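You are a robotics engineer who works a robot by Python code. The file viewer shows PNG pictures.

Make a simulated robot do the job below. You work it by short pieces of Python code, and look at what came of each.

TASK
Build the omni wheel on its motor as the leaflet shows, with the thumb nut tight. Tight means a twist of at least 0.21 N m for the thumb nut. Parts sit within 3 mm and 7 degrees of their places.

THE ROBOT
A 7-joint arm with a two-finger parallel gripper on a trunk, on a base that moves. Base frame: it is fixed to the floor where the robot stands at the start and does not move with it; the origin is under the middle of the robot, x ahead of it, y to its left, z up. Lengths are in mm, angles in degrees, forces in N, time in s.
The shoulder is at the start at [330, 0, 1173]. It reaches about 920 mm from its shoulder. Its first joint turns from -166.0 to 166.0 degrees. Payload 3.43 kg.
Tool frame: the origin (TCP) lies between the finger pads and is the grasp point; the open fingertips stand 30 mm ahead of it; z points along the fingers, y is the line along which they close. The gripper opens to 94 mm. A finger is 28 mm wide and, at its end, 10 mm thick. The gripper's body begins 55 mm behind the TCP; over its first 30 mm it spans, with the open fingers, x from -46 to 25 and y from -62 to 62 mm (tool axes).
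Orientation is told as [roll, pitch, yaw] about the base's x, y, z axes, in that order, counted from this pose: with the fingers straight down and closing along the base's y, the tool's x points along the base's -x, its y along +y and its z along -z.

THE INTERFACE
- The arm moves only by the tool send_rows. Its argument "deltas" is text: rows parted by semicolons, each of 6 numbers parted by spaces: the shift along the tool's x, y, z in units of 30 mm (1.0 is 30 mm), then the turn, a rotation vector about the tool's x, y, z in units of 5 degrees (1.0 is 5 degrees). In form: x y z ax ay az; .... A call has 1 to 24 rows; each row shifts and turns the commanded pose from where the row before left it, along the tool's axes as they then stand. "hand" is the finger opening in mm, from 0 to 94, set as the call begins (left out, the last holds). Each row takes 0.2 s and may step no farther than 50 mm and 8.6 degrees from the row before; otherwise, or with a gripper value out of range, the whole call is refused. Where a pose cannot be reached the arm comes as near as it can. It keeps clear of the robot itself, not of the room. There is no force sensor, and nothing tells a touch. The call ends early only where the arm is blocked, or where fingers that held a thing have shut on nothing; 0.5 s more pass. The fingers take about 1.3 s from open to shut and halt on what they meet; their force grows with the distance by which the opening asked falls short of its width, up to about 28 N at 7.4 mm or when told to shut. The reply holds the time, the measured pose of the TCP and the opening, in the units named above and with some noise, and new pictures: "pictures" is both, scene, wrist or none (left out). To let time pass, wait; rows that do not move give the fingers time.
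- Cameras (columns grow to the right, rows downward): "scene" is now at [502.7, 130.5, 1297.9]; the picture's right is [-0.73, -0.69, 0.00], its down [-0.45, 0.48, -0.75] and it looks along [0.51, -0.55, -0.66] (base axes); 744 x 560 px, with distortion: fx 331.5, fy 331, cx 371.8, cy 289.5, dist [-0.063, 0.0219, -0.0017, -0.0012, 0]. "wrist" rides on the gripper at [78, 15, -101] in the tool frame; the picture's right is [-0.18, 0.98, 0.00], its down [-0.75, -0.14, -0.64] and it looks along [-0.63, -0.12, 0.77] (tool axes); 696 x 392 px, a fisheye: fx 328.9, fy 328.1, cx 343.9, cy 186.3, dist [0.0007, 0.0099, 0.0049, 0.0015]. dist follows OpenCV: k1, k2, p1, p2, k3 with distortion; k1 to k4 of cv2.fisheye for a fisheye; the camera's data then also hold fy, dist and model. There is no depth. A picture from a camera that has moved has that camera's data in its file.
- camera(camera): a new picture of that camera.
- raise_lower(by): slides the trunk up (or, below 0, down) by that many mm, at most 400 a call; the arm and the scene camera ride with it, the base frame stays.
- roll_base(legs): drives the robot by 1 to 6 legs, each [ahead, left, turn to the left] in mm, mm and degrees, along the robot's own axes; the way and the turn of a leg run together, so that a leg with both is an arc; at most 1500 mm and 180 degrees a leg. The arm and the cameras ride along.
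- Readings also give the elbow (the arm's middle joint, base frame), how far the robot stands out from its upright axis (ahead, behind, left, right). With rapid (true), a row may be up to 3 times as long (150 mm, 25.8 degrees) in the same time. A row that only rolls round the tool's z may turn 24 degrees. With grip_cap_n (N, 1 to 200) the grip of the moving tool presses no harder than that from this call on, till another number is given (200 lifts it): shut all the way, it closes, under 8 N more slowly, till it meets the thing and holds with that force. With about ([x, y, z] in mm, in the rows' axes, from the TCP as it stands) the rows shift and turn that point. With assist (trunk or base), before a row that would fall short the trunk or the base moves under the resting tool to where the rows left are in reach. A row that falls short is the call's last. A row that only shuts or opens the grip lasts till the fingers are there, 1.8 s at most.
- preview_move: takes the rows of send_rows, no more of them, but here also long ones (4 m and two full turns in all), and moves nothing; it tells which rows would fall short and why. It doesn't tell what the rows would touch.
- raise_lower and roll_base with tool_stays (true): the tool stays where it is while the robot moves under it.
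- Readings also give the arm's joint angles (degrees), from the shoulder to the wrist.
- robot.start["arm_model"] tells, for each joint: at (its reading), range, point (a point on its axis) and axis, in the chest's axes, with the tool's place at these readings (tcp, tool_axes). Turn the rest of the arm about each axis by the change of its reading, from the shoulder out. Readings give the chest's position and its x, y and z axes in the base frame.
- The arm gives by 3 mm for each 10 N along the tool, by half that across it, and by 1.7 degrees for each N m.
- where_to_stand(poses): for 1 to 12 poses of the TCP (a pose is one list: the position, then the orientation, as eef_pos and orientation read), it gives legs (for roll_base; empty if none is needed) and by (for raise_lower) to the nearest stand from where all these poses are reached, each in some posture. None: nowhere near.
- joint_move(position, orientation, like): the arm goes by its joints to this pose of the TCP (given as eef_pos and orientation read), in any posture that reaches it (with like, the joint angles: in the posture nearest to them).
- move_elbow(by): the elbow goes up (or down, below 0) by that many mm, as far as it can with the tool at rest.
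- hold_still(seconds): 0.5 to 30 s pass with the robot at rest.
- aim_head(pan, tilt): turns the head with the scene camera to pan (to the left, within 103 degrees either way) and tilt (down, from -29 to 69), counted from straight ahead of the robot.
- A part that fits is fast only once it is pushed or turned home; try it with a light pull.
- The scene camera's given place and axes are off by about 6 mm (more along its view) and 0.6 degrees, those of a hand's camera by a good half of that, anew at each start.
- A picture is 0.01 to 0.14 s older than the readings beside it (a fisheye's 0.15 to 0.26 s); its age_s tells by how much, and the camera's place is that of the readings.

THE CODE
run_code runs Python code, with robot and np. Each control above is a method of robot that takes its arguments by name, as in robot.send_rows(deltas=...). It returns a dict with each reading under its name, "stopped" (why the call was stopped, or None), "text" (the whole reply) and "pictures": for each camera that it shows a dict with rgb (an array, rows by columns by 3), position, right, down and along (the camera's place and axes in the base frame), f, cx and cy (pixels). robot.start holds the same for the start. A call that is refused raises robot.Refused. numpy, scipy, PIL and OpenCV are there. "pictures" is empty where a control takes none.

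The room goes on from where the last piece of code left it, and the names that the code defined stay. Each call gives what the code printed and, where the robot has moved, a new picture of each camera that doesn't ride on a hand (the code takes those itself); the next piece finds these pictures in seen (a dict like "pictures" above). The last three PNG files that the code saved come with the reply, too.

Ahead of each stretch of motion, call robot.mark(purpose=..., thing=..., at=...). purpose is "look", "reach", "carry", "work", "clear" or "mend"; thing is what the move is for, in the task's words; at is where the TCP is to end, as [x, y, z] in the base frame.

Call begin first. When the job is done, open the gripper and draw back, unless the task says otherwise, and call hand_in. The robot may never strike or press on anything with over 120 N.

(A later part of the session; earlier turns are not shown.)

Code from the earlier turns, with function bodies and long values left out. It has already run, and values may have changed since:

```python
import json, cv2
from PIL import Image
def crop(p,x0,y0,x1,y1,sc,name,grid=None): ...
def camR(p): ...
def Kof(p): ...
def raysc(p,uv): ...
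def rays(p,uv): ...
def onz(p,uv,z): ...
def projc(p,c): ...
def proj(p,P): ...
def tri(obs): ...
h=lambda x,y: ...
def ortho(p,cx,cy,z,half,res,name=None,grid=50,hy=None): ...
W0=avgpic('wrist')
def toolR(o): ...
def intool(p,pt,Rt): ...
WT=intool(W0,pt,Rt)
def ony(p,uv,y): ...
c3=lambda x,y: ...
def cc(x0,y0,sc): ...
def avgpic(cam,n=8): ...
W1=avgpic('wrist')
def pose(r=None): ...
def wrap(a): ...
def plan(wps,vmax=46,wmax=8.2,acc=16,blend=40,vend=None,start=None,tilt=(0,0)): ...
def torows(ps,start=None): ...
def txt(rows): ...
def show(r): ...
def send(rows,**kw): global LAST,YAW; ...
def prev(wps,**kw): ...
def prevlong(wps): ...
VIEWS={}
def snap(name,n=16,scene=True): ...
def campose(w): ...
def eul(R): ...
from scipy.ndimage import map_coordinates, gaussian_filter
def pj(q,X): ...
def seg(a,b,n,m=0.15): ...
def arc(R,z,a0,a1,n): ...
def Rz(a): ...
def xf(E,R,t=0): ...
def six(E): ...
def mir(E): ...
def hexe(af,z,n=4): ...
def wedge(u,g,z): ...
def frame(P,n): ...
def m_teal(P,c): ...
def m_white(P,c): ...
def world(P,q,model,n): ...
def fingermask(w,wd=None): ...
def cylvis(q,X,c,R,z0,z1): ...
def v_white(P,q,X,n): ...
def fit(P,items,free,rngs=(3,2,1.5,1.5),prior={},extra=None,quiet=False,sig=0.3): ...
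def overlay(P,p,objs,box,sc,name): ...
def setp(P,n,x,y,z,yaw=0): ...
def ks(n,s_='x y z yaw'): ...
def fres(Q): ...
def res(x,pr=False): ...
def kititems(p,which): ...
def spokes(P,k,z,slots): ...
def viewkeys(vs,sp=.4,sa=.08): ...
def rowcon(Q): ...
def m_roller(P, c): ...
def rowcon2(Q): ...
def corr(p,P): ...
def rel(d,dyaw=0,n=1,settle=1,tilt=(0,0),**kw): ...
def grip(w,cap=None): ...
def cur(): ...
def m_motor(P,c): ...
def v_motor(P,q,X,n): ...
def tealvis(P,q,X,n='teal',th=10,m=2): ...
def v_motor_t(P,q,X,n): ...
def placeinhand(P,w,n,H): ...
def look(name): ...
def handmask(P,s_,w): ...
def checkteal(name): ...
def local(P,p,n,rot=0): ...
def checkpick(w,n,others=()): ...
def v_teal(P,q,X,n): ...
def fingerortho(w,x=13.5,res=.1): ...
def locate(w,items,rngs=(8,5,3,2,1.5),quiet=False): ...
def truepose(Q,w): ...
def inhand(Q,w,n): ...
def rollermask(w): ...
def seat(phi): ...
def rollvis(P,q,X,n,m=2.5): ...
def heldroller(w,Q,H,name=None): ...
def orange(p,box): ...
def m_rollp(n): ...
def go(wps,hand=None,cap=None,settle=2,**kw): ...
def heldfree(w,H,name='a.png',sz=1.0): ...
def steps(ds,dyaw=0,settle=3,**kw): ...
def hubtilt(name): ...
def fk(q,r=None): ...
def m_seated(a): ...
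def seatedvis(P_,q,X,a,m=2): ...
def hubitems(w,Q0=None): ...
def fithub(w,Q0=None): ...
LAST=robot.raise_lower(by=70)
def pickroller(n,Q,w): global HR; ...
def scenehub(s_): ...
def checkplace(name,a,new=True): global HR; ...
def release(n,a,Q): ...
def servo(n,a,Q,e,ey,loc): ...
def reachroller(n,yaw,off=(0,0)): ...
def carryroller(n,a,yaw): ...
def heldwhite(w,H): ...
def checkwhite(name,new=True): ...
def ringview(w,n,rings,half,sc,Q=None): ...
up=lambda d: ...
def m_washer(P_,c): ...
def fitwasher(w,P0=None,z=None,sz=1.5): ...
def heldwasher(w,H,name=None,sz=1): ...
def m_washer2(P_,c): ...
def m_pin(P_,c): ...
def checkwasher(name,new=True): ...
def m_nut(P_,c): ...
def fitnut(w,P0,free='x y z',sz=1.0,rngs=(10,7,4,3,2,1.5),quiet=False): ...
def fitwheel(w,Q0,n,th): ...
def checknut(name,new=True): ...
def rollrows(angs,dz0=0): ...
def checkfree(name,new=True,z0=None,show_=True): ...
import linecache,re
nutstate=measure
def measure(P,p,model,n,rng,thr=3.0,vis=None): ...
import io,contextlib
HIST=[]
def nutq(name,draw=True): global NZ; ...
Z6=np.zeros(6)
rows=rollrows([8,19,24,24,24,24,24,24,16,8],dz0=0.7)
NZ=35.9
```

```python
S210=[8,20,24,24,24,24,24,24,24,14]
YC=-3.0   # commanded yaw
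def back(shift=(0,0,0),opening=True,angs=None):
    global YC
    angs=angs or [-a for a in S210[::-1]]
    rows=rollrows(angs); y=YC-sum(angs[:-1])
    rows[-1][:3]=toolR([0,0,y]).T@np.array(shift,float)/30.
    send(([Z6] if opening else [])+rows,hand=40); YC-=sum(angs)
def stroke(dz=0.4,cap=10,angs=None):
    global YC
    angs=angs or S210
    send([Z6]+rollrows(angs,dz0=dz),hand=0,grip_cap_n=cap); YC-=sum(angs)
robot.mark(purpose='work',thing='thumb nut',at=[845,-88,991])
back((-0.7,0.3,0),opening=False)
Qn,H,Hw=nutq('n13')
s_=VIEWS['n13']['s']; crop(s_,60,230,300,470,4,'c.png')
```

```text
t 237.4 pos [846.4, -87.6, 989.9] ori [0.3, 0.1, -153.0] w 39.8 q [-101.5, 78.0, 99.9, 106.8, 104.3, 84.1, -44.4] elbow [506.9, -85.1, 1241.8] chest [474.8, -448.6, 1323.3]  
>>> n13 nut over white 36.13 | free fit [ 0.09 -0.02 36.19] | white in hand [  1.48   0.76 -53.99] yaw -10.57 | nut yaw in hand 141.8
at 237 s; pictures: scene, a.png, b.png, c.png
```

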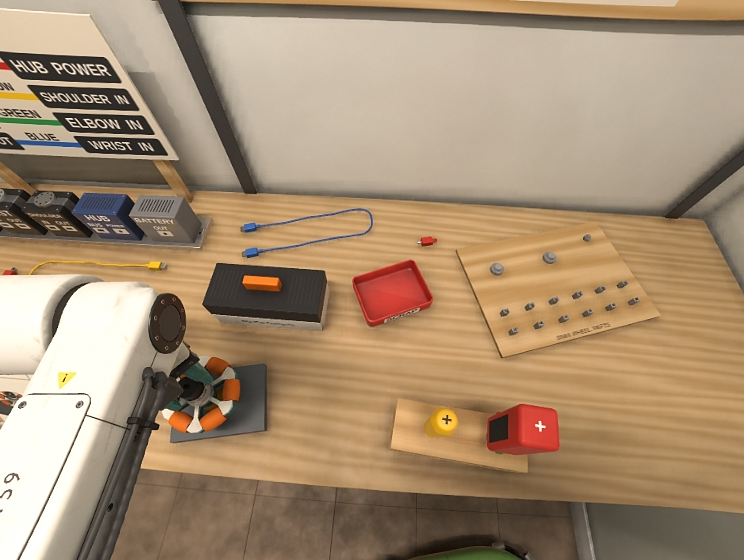

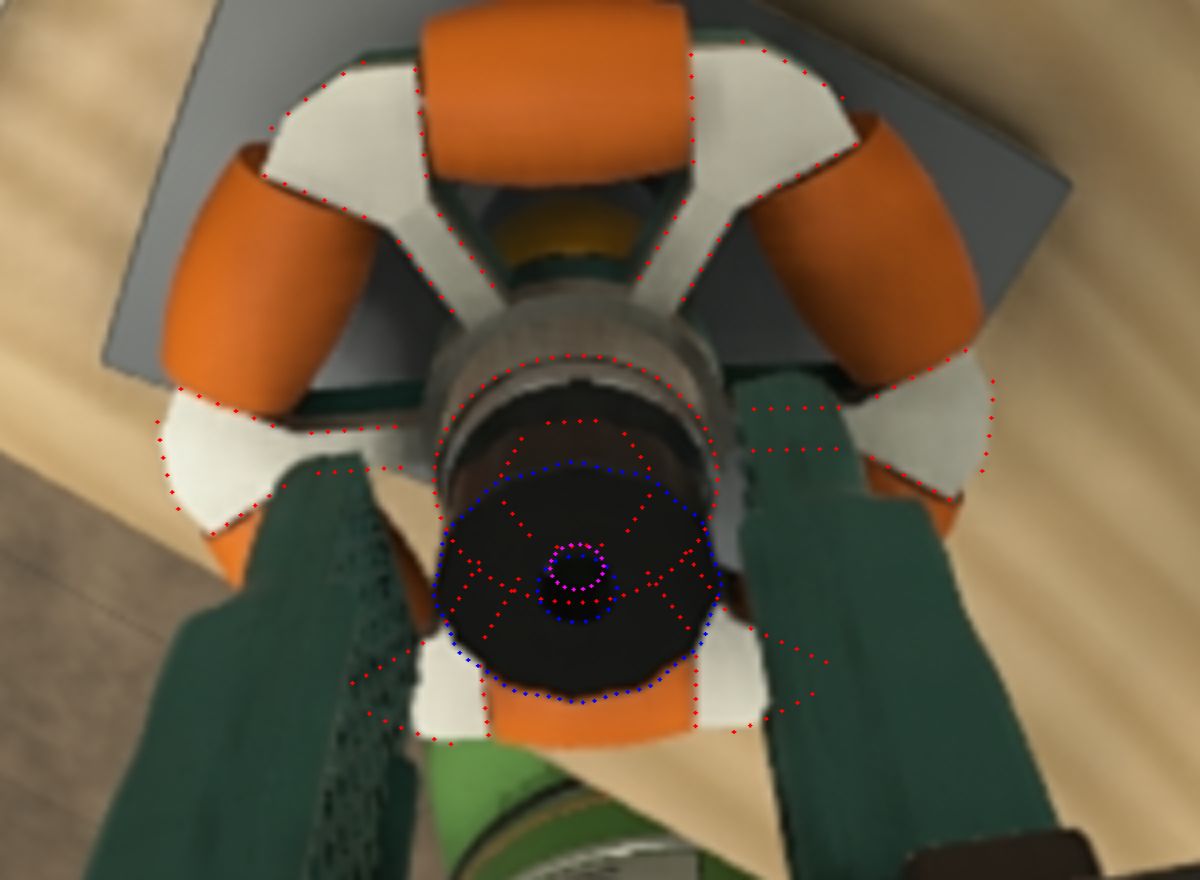

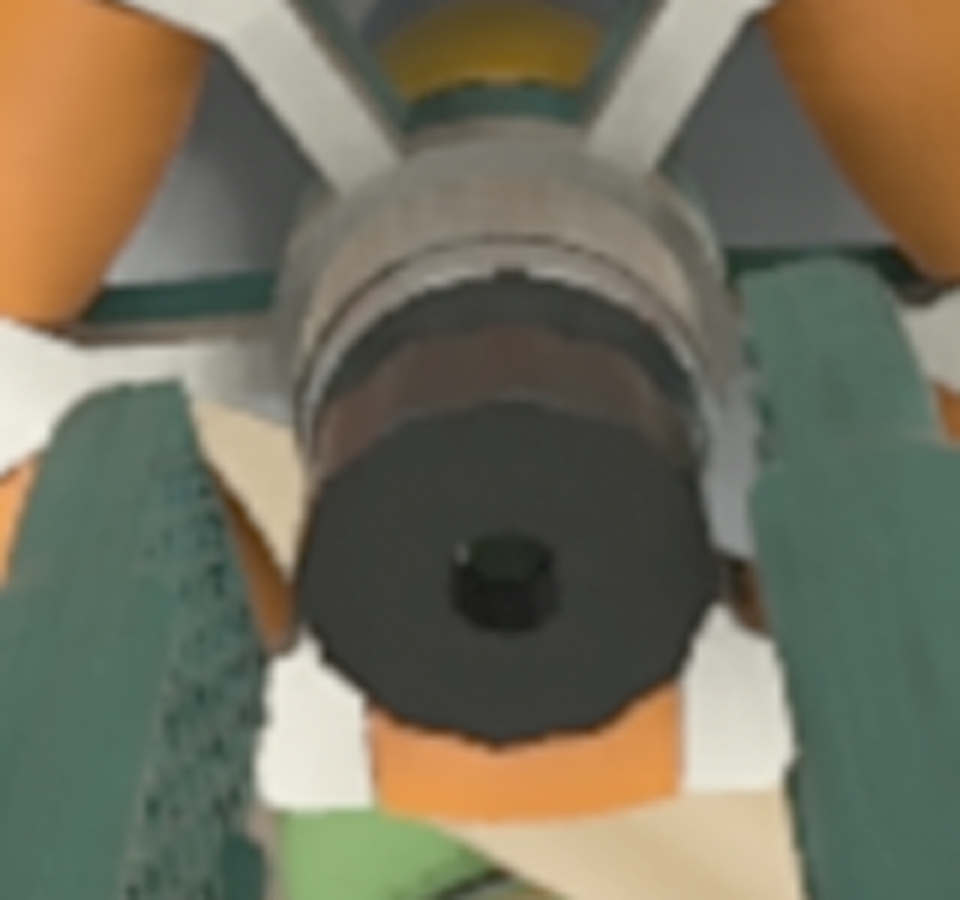

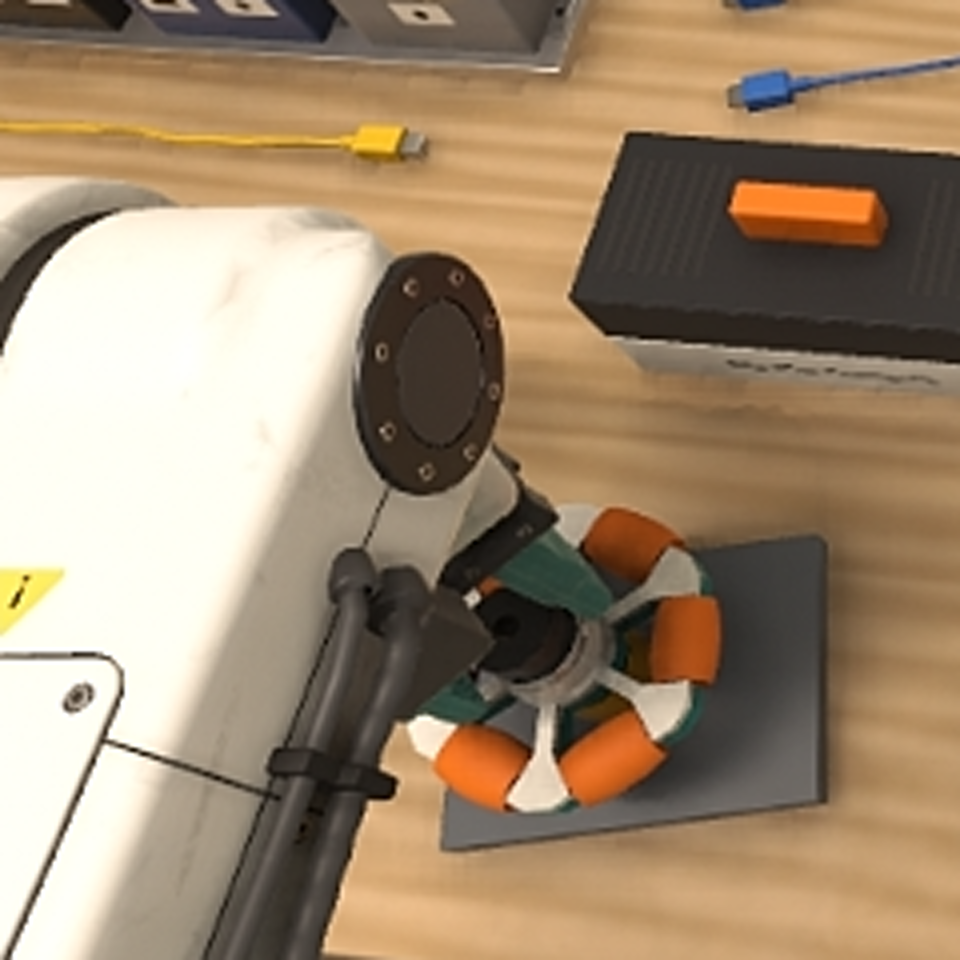

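```python
print(VIEWS['n13']['w'].get('age_s'))
Qn,H,Hw=nutq('n14')
print(VIEWS['n14']['w'].get('age_s'))
```

```text
0.198
>>> n14 nut over white 36.12 | free fit [ 0.13 -0.04 36.25] | white in hand [  1.5    0.74 -54.01] yaw -10.59 | nut yaw in hand 143.8
0.198
at 237 s; pictures: a.png, b.png
```

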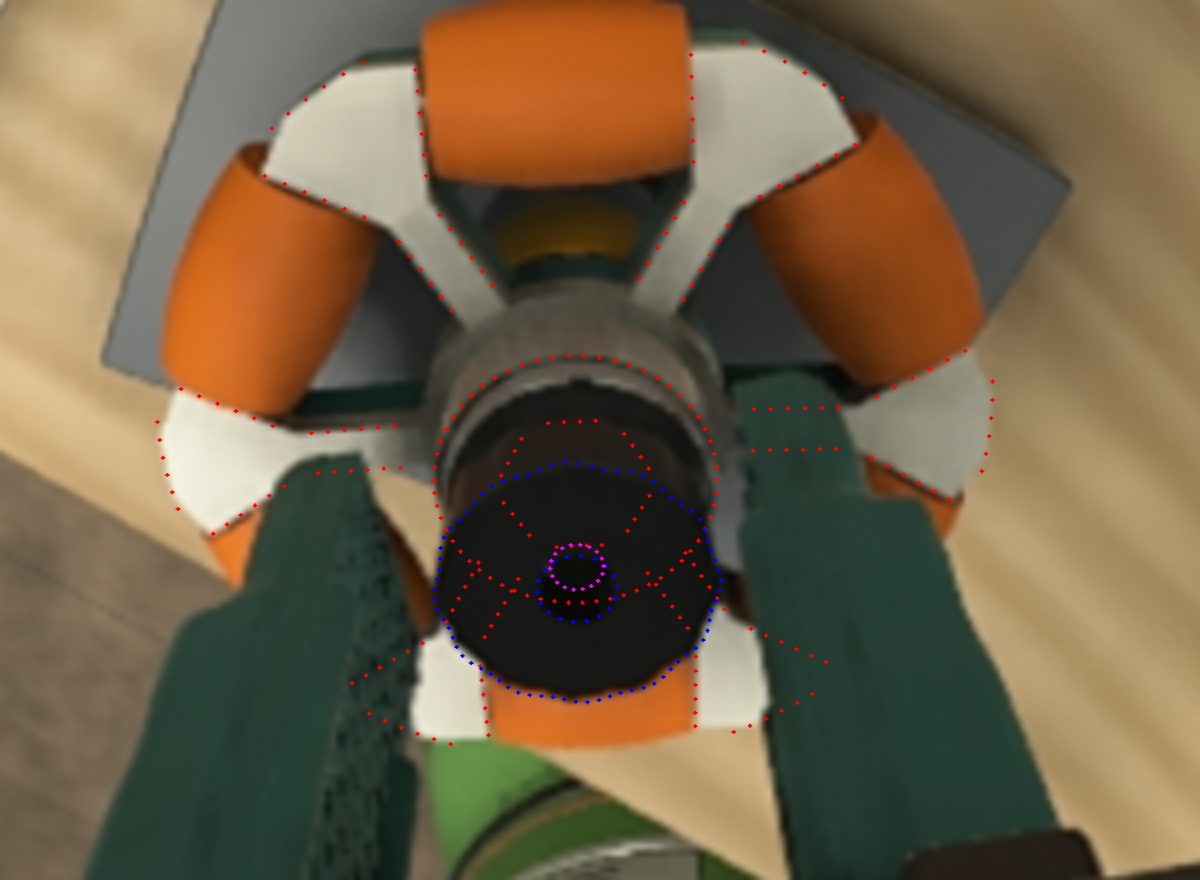

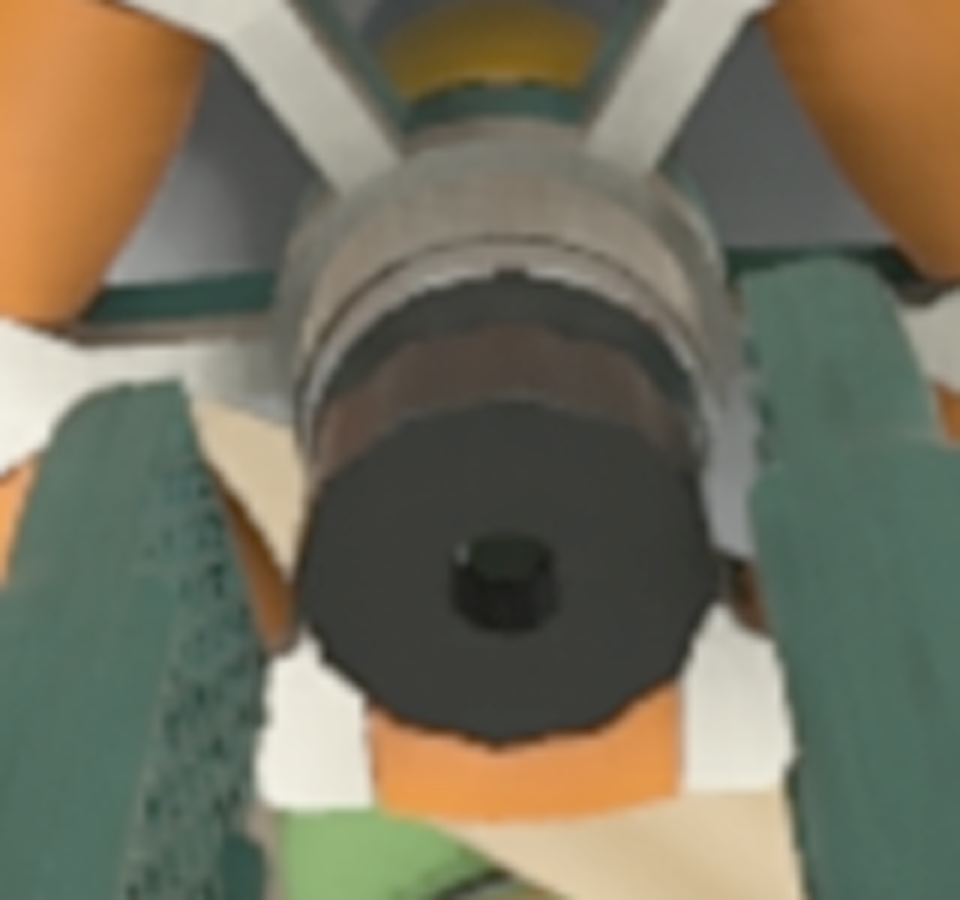

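```python
robot.mark(purpose='work',thing='thumb nut',at=[845,-88,990])
K=2
def cycle(dz=0.3,cap=10,lastback=True):
    global K,NZ
    K+=1; prev=NZ
    stroke(dz,cap); wid=LAST['gripper_width']
    send([Z6],hand=40)
    NZ=prev-0.6
    Qn,H,Hw=nutq('t%d'%K)
    ok=(0.25<prev-NZ<1.6) and abs(Qn['white.yaw']+12)<2 and np.hypot(Hw[0][0]-.5,Hw[0][1])<2.2 and abs(wid-28.7)<0.4
    print('   sank %.2f ok=%s'%(prev-NZ,ok))
    if ok and lastback: back(opening=False)
    return ok
for i in range(3):
    if not cycle(): break
```

```text
t 241.3 pos [845.8, -87.8, 991.1] ori [-0.2, -0.1, -3.0] w 28.5 q [-99.1, 89.0, 109.9, 107.3, 97.0, 71.3, 163.3] elbow [516.7, -79.3, 1305.8] chest [475.4, -448.7, 1324.6]  
t 242.2 pos [846.2, -88.4, 992.8] ori [-0.1, 0.0, -3.0] w 39.7 q [-98.9, 89.1, 109.7, 107.2, 96.8, 71.4, 163.4] elbow [517.4, -77.0, 1304.4] chest [475.6, -448.7, 1324.3]  
>>> t3 nut over white 35.41 | free fit [-0.09  0.09 35.55] | white in hand [ -0.42  -0.85 -53.94] yaw -12.21 | nut yaw in hand 165.0
   sank 0.71 ok=True
t 244.6 pos [845.7, -87.2, 991.5] ori [0.3, 0.1, -152.8] w 39.7 q [-101.7, 77.9, 99.9, 107.2, 104.4, 84.2, -44.5] elbow [504.1, -82.9, 1240.7] chest [475.9, -448.5, 1323.0]  
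t 248.5 pos [845.6, -88.1, 991.1] ori [-0.3, 0.1, -3.0] w 28.4 q [-98.9, 89.3, 110.2, 107.3, 96.7, 71.0, 163.2] elbow [520.2, -78.9, 1308.9] chest [476.1, -448.0, 1325.9]  
t 249.2 pos [845.8, -87.9, 990.7] ori [-0.3, 0.1, -3.0] w 39.6 q [-98.9, 89.3, 110.2, 107.2, 96.8, 71.0, 163.3] elbow [520.2, -78.9, 1308.9] chest [476.1, -448.1, 1325.9]  
>>> t4 nut over white 34.60 | free fit [-0.01  0.15 34.66] | white in hand [  0.9   -0.21 -53.51] yaw -12.13 | nut yaw in hand 164.4
   sank 0.81 ok=True
t 251.6 pos [844.7, -87.7, 990.5] ori [0.1, -0.1, -152.9] w 39.6 q [-101.6, 77.9, 100.2, 106.9, 104.4, 83.9, -44.4] elbow [504.0, -85.8, 1240.7] chest [476.1, -448.2, 1323.6]  
t 255.7 pos [845.0, -87.7, 990.6] ori [-0.4, -0.1, -3.3] w 28.7 q [-98.8, 90.1, 110.6, 107.4, 95.9, 70.1, 163.7] elbow [519.5, -79.1, 1310.5] chest [474.9, -448.8, 1323.1]  
t 256.2 pos [846.7, -86.7, 991.5] ori [-0.4, -0.2, -3.1] w 39.8 q [-98.8, 90.2, 110.5, 107.1, 95.8, 70.1, 163.6] elbow [519.5, -79.1, 1310.5] chest [475.0, -448.7, 1323.2]  
>>> t5 nut over white 33.90 | free fit [-0.26  0.17 34.27] | white in hand [  0.22  -0.9  -53.42] yaw -12.08 | nut yaw in hand 166.3
   sank 0.69 ok=True
t 258.6 pos [845.3, -87.5, 991.2] ori [0.3, 0.0, -153.1] w 39.8 q [-101.8, 78.4, 100.5, 107.3, 104.1, 83.3, -44.5] elbow [500.8, -86.7, 1243.1] chest [475.4, -446.6, 1323.4]
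at 259 s; pictures: scene, a.png, b.png
```

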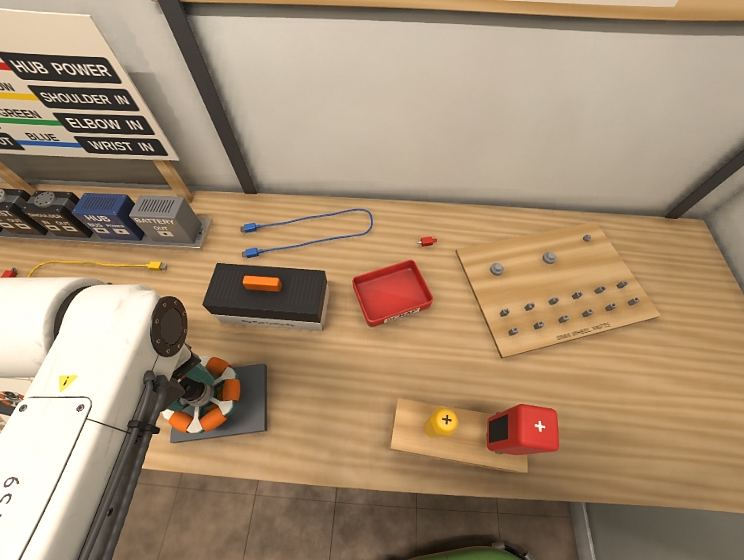

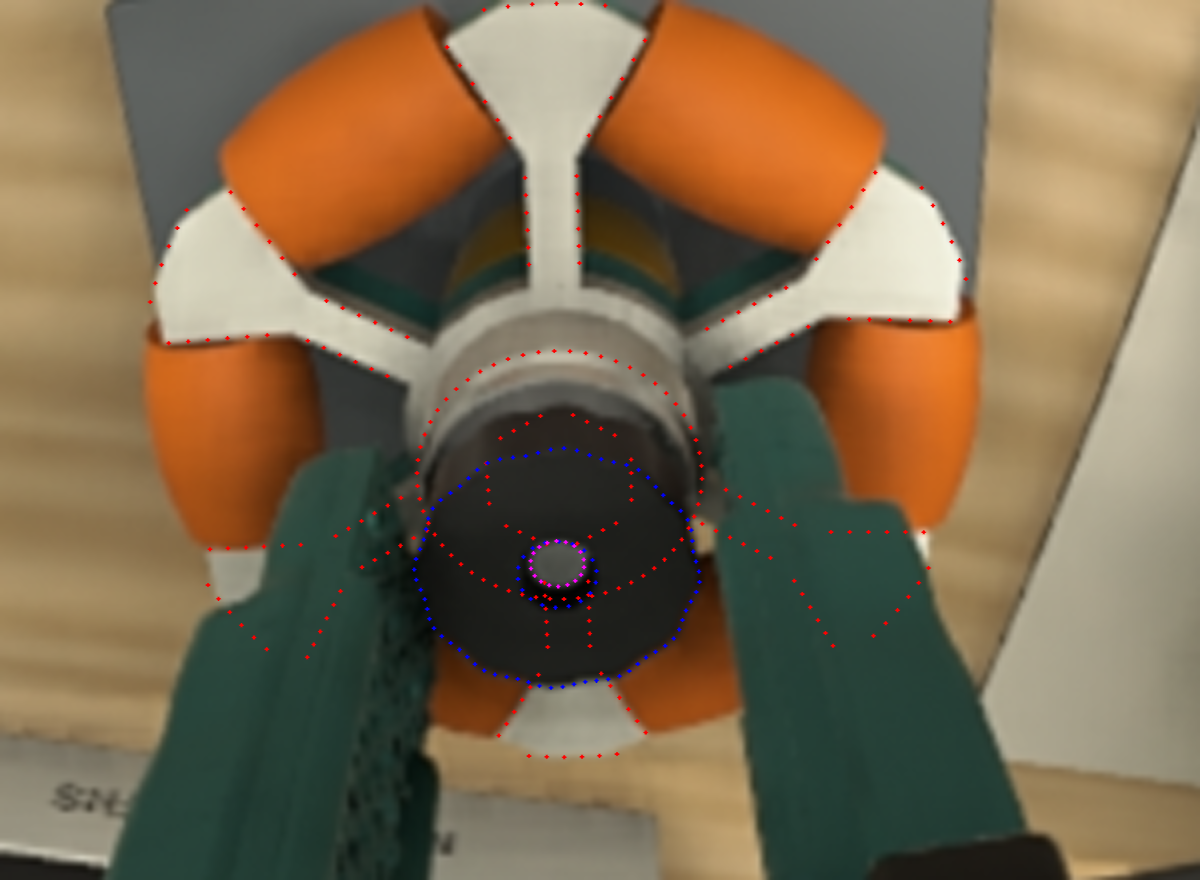

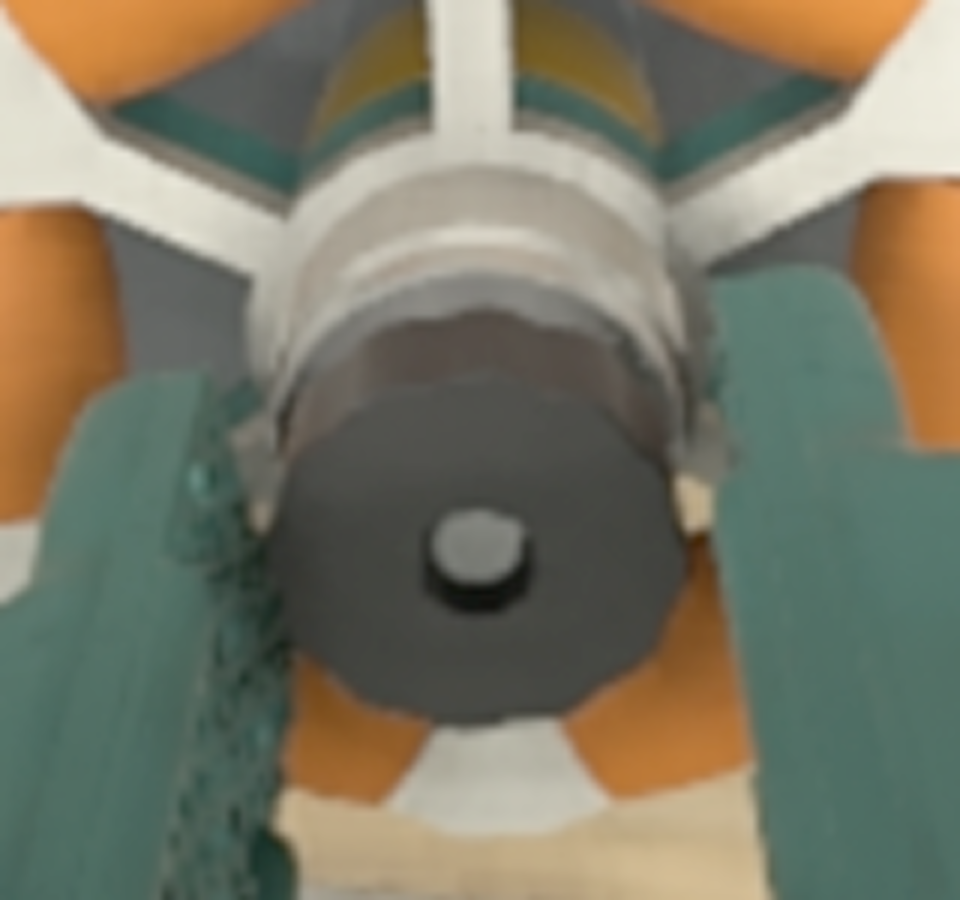

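```python
robot.mark(purpose='work',thing='thumb nut',at=[845.4,-88,989.5])
for i in range(4):
    if not cycle(): break
```

```text
t 262.5 pos [846.4, -87.5, 990.2] ori [-0.3, 0.2, -3.2] w 28.5 q [-98.5, 90.6, 110.9, 107.4, 95.6, 70.0, 163.3] elbow [522.5, -76.5, 1313.4] chest [477.4, -447.5, 1322.0]  
t 263.2 pos [846.4, -88.3, 990.1] ori [-0.3, -0.4, -3.0] w 39.8 q [-98.6, 90.4, 110.8, 107.4, 95.8, 69.7, 163.1] elbow [521.3, -76.8, 1311.7] chest [477.6, -447.6, 1321.9]  
>>> t6 nut over white 33.15 | free fit [ 0.22 -0.04 32.9 ] | white in hand [ -0.58   0.64 -52.46] yaw -12.07 | nut yaw in hand 172.7
   sank 0.75 ok=True
t 265.7 pos [846.5, -87.2, 990.7] ori [0.1, -0.2, -152.7] w 39.8 q [-101.5, 78.4, 100.5, 106.9, 104.1, 83.5, -44.7] elbow [503.4, -84.9, 1239.4] chest [476.9, -449.1, 1323.3]  
t 269.5 pos [844.6, -88.4, 991.2] ori [-0.3, 0.2, -3.2] w 28.7 q [-98.6, 89.6, 110.7, 107.0, 96.3, 70.5, 163.5] elbow [521.7, -77.8, 1308.8] chest [476.3, -447.7, 1326.6]  
t 270.3 pos [845.9, -86.6, 991.5] ori [-0.2, -0.1, -3.0] w 39.5 q [-98.7, 89.7, 110.6, 107.0, 96.4, 70.3, 163.4] elbow [519.8, -78.1, 1307.7] chest [476.4, -447.5, 1326.7]  
>>> t7 nut over white 32.55 | free fit [-0.46  0.33 33.21] | white in hand [  0.22  -1.55 -53.44] yaw -12.31 | nut yaw in hand 165.0
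   sank 0.60 ok=True
t 272.8 pos [845.5, -87.6, 990.1] ori [0.3, -0.2, -152.8] w 39.5 q [-101.4, 78.5, 100.8, 106.8, 104.0, 83.3, -44.6] elbow [503.4, -84.5, 1243.6] chest [476.3, -446.8, 1322.3]  
t 276.4 pos [846.3, -87.4, 988.9] ori [-0.3, -0.2, -2.7] w 29.5 q [-98.5, 90.4, 110.6, 107.2, 95.7, 70.0, 163.0] elbow [520.8, -76.9, 1308.1] chest [475.8, -447.8, 1321.9]  
t 277.2 pos [846.6, -86.8, 989.2] ori [-0.3, -0.2, -2.7] w 40.4 q [-98.6, 90.3, 110.7, 107.2, 95.8, 70.0, 163.1] elbow [520.5, -79.0, 1310.4] chest [475.8, -447.6, 1321.9]  
>>> t8 nut over white 32.42 | free fit [-0.68  0.4  33.56] | white in hand [  0.4   -0.69 -52.24] yaw -13.00 | nut yaw in hand 165.0
   sank 0.13 ok=False
at 277 s; pictures: scene, a.png, b.png
```

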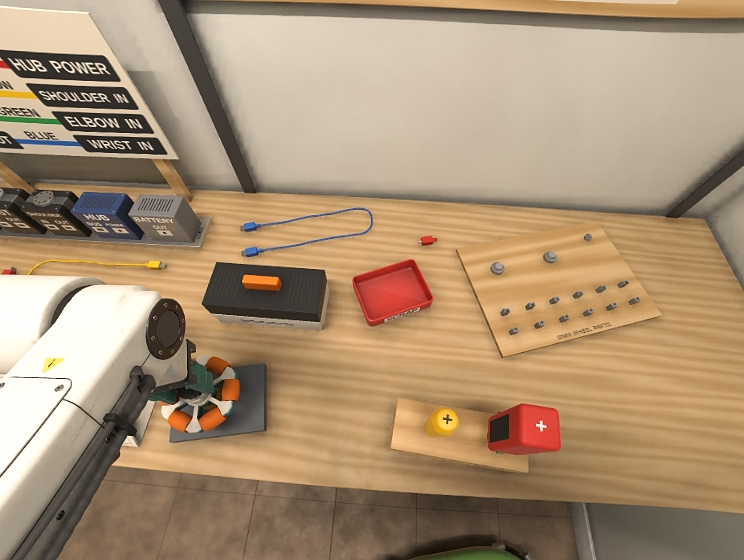

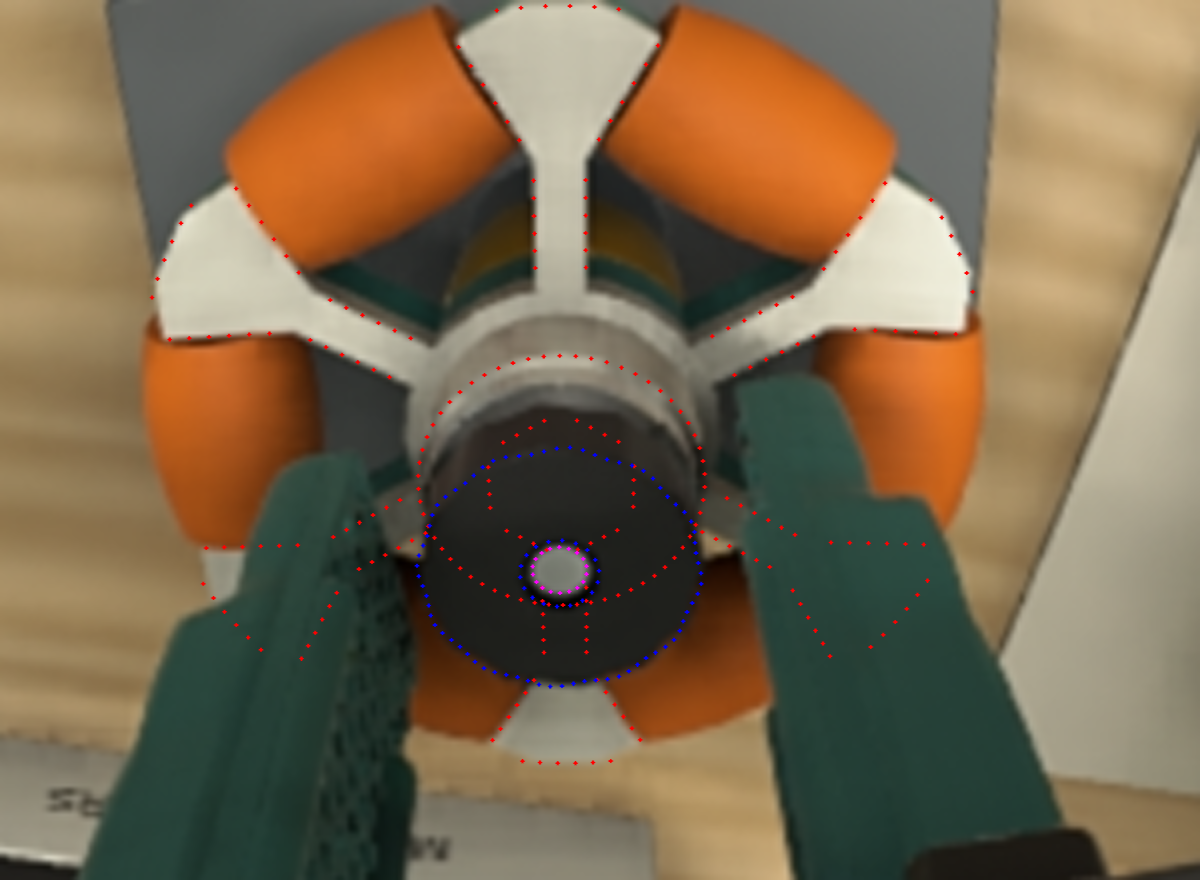

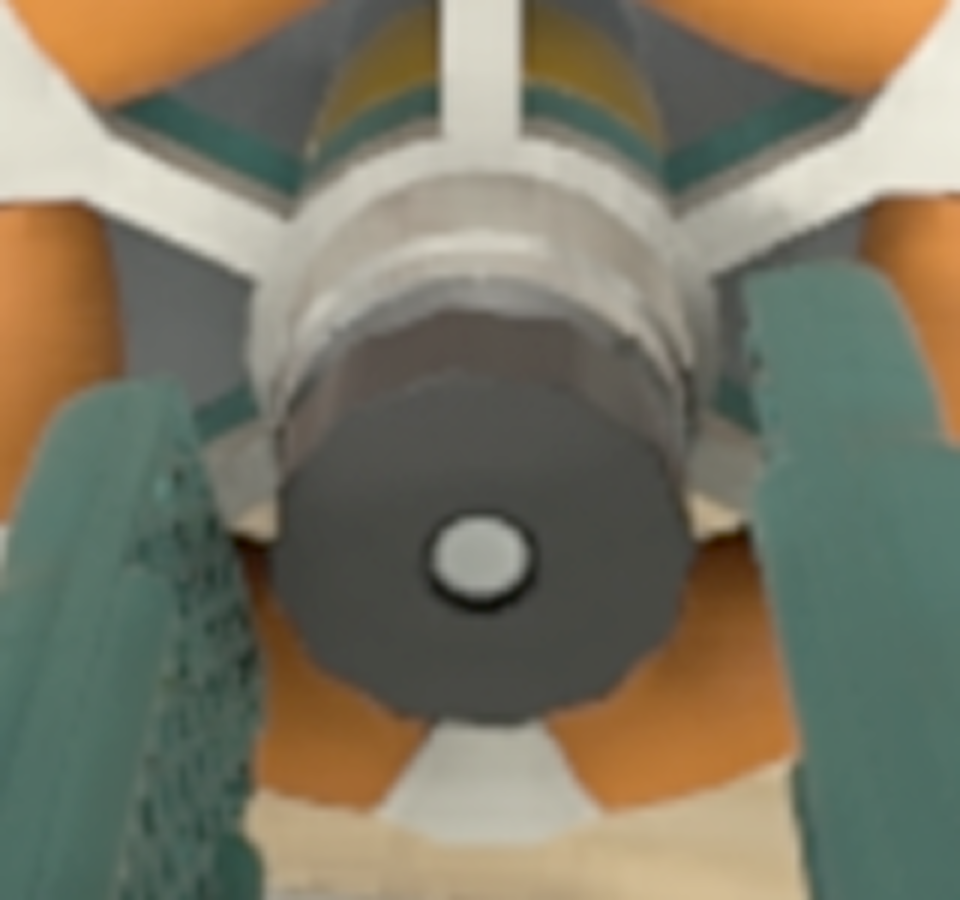

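```python
def nutangle(name,nz,new=False,img=False):
    buf=io.StringIO()
    with contextlib.redirect_stdout(buf): Qn,H,Hw=nutstate(name,new=new,draw=False,nz=nz)
    w=VIEWS[name]['w']; q=corr(w,Qn); c=frame(Qn,'nut')[1]; yaw=eul(truepose(Qn,w)[1])[2]
    A=np.radians(np.arange(0,360,1.)); rr=np.arange(12.5,17.5,.05)
    X=np.stack([c[0]+rr[:,None]*np.cos(A),c[1]+rr[:,None]*np.sin(A),np.full((len(rr),len(A)),c[2])],-1)
    uv=pj(q,X.reshape(-1,3)).reshape(len(rr),len(A),2).astype(np.float32)
    im=cv2.remap(w['rgb'].astype(np.float32),uv[...,0],uv[...,1],cv2.INTER_LANCZOS4)
    g=np.linalg.norm(im[8:]-im[:-8],axis=2); r2=rr[4:-4]; sel=(r2>13.9)&(r2<16); g=g[sel]; r2=r2[sel]
    re=r2[g.argmax(0)]; gm=g.max(0); wt=np.minimum(1,gm/10)*((re>13.97)&(re<15.93))
    B=np.c_[np.ones(360),np.cos(A),np.sin(A),np.cos(2*A),np.sin(2*A),np.cos(3*A),np.sin(3*A),np.cos(12*A),np.sin(12*A)]
    w0=wt.copy()
    for _ in range(8):
        co=np.linalg.lstsq(B*wt[:,None],re*wt,rcond=None)[0]; res=re-B@co; wt=w0/np.sqrt(1+(res/.12)**2)
    ph=np.degrees(np.arctan2(co[-1],co[-2]))/12
    print('%s corner at %.2f (mod 30; base), rel hand %.2f, rel white %.2f, amp %.2f R %.2f | hand yaw %.2f white yaw %.2f hand-white %.2f nz %.2f'%(name,ph%30,(ph-yaw)%30,(ph-Qn['white.yaw'])%30,np.hypot(*co[-2:]),co[0],yaw,Qn['white.yaw'],yaw-Qn['white.yaw'],Qn['nut.z']-Qn['white.z']),Hw[0])
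    g_=np.arange(22,-22,-.11); X,Y=np.meshgrid(g_,g_,indexing='ij'); uv=pj(q,np.c_[X.ravel()+c[0],Y.ravel()+c[1],np.full(X.size,c[2])]).reshape(*X.shape,2).astype(np.float32)
    o=cv2.remap(w['rgb'],uv[...,0],uv[...,1],cv2.INTER_CUBIC); o=(255*(o/255.)**.55).astype(np.uint8)
    for k in range(12):
        a=np.radians(ph+30*k); cv2.circle(o,(int(round((22-16.2*np.sin(a))/.11)),int(round((22-16.2*np.cos(a))/.11))),2,(255,0,0),-1)
    return ph%30,o,Qn
hs={h[0]:h[1] for h in HIST}
ims=[nutangle(n,hs[n])[1] for n in ('t3','t4','t5','t6','t7','t8')]
Image.fromarray(np.vstack([np.hstack(ims[:3]),np.hstack(ims[3:])])).save('a.png')
crop((255*(VIEWS['t8']['s']['rgb']/255.)**.65).astype(np.uint8),165,360,235,420,14,'b.png')
```

```text
t3 corner at 12.63 (mod 30; base), rel hand 15.78, rel white 24.83, amp 0.27 R 14.96 | hand yaw -3.15 white yaw -12.21 hand-white 9.06 nz 35.40 [ -0.42  -0.85 -53.94]
t4 corner at 12.79 (mod 30; base), rel hand 15.68, rel white 24.92, amp 0.25 R 14.98 | hand yaw -2.88 white yaw -12.13 hand-white 9.25 nz 34.60 [  0.9   -0.21 -53.51]
t5 corner at 12.79 (mod 30; base), rel hand 15.85, rel white 24.87, amp 0.25 R 14.97 | hand yaw -3.06 white yaw -12.08 hand-white 9.02 nz 33.90 [  0.22  -0.9  -53.42]
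t6 corner at 12.71 (mod 30; base), rel hand 15.66, rel white 24.78, amp 0.29 R 14.91 | hand yaw -2.95 white yaw -12.07 hand-white 9.12 nz 33.12 [ -0.58   0.64 -52.46]
t7 corner at 12.76 (mod 30; base), rel hand 15.63, rel white 25.06, amp 0.26 R 14.99 | hand yaw -2.87 white yaw -12.31 hand-white 9.44 nz 32.56 [  0.22  -1.55 -53.44]
t8 corner at 24.89 (mod 30; base), rel hand 27.58, rel white 7.89, amp 0.29 R 15.01 | hand yaw -2.69 white yaw -13.00 hand-white 10.31 nz 32.47 [  0.4   -0.69 -52.24]
at 277 s; pictures: a.png, b.png
```

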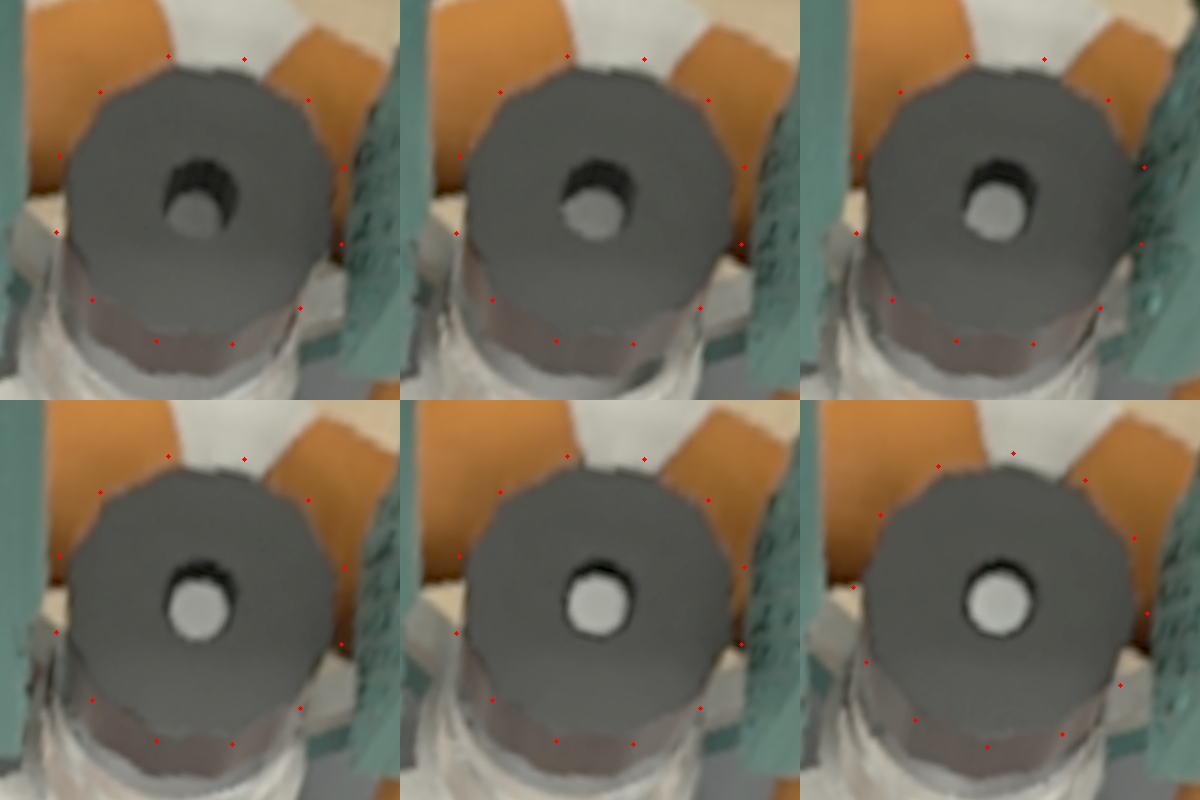

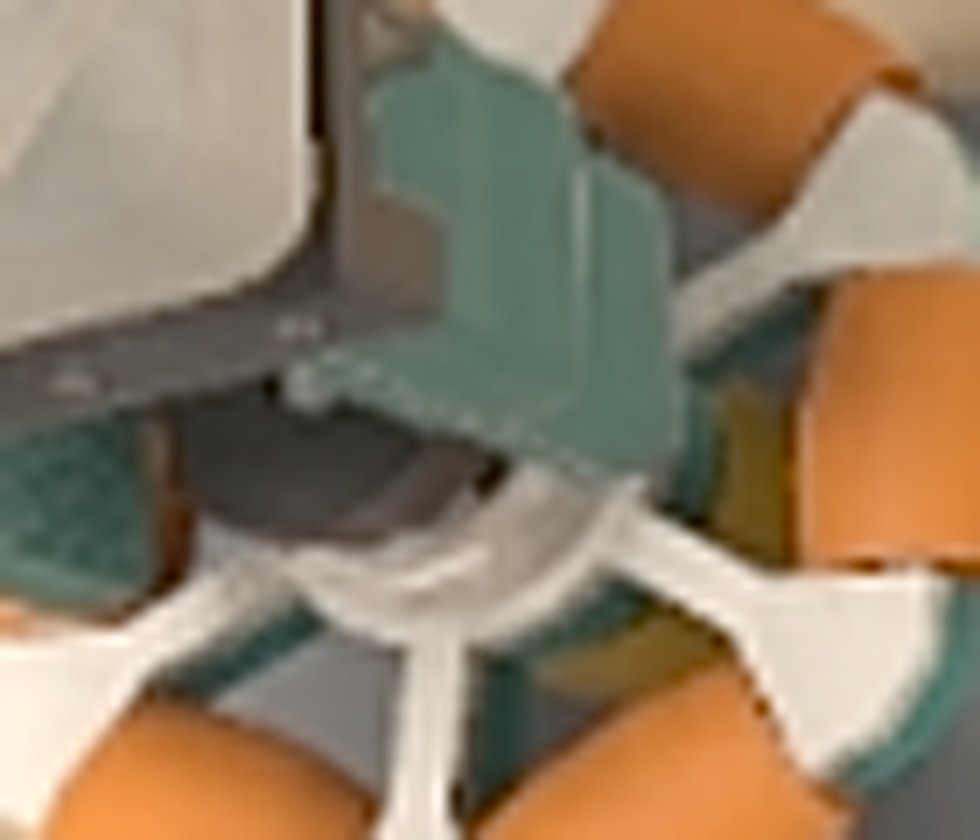

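```python
import os
print(os.getcwd(), sorted(os.listdir('.')))
ims=[]
for n in ('x6','x7','x8','x9','n1','n2','n3','n4'):
    ims.append(cv2.resize((255*(VIEWS[n]['w']['rgb']/255.)**.7).astype(np.uint8),None,fx=1,fy=1))
Image.fromarray(np.vstack([np.hstack(ims[i:i+2]) for i in range(0,8,2)])).save('a.png')
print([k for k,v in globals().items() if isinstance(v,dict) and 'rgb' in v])
```

```text
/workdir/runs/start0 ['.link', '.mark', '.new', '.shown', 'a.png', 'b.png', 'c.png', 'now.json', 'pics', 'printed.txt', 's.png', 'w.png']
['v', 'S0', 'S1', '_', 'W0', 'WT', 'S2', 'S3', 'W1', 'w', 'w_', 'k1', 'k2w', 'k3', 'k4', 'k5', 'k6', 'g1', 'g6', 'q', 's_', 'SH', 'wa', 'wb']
at 277 s; pictures: a.png
```

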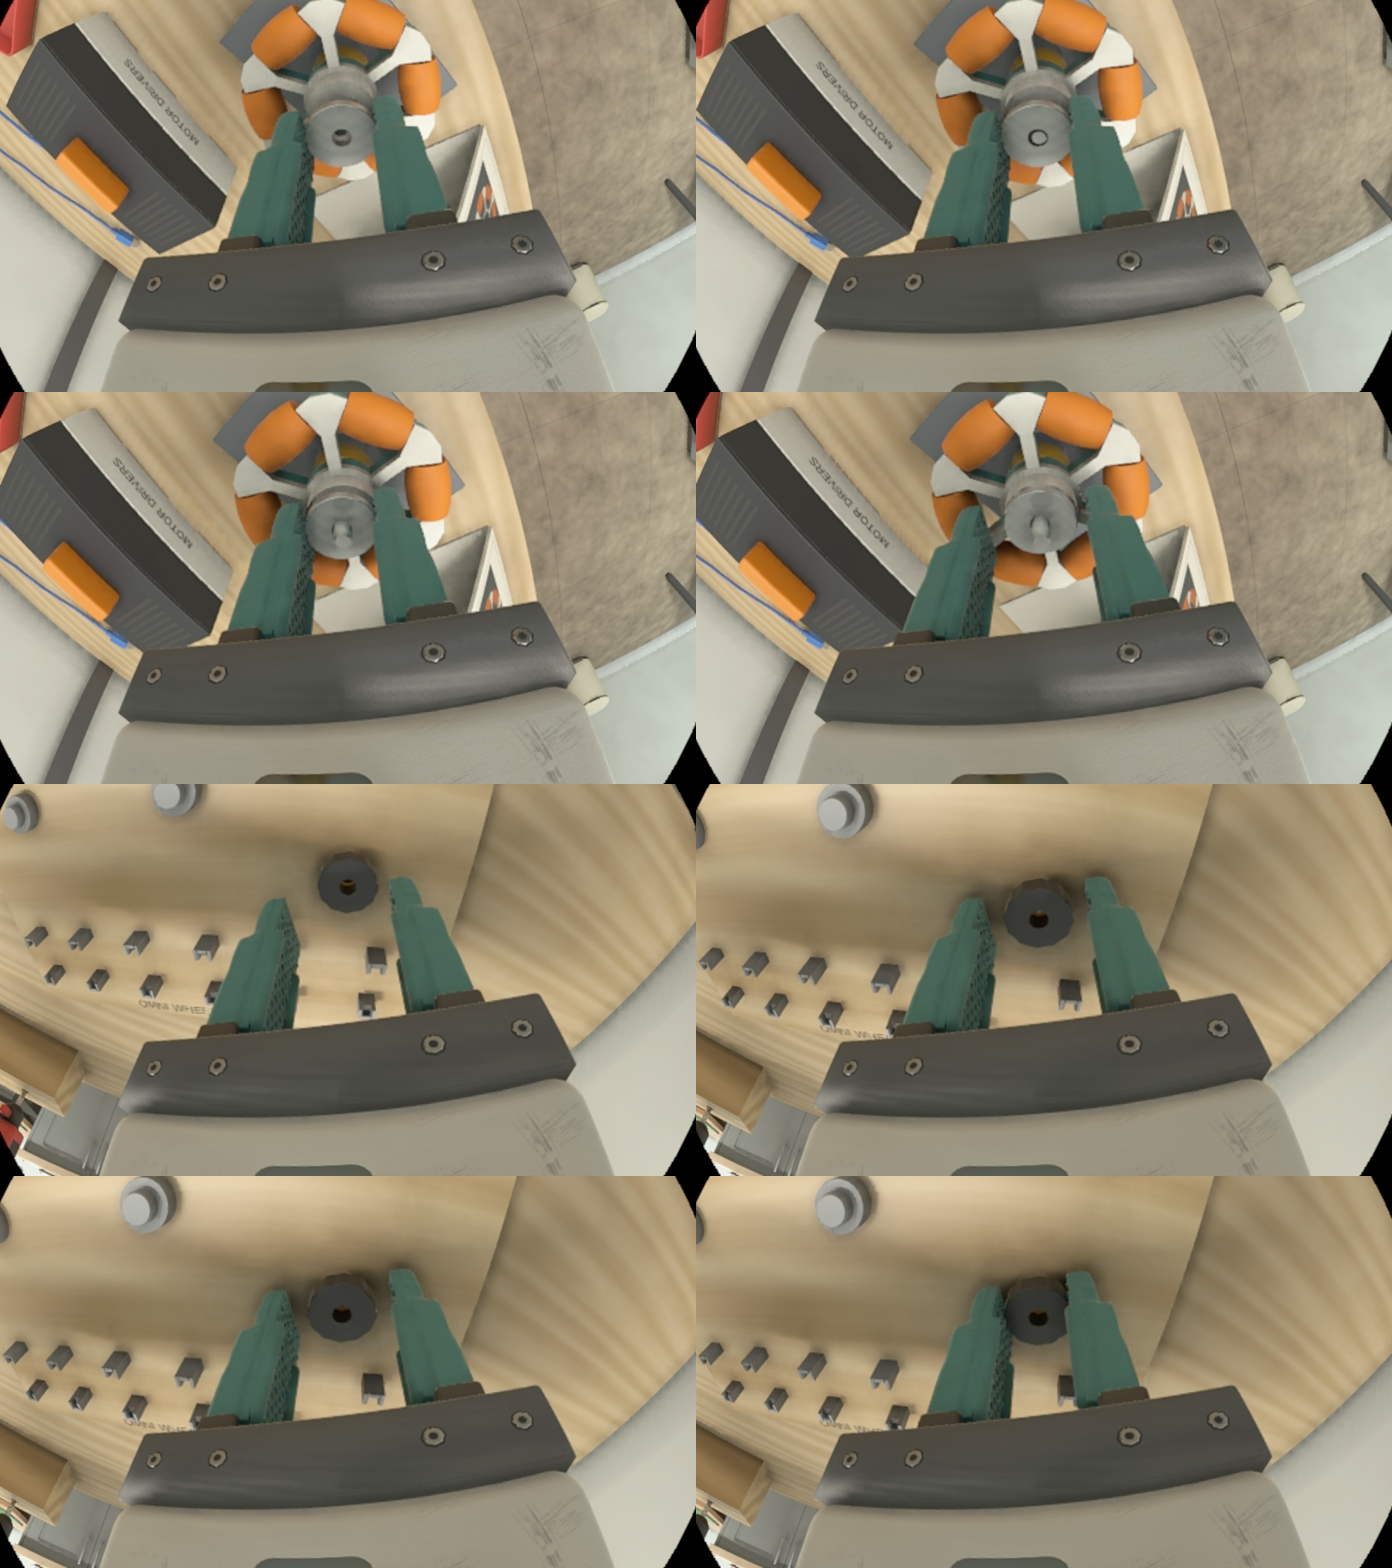

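```python
ims=[cv2.resize(globals()[k]['rgb'],(744,560)) for k in ('S0','S1','S2','S3')]
Image.fromarray(np.vstack([np.hstack(ims[:2]),np.hstack(ims[2:])])).save('a.png')
Image.fromarray(np.vstack([W0['rgb'],W1['rgb'],WT['rgb']])).save('b.png')
```

```text
at 277 s; pictures: a.png, b.png
```

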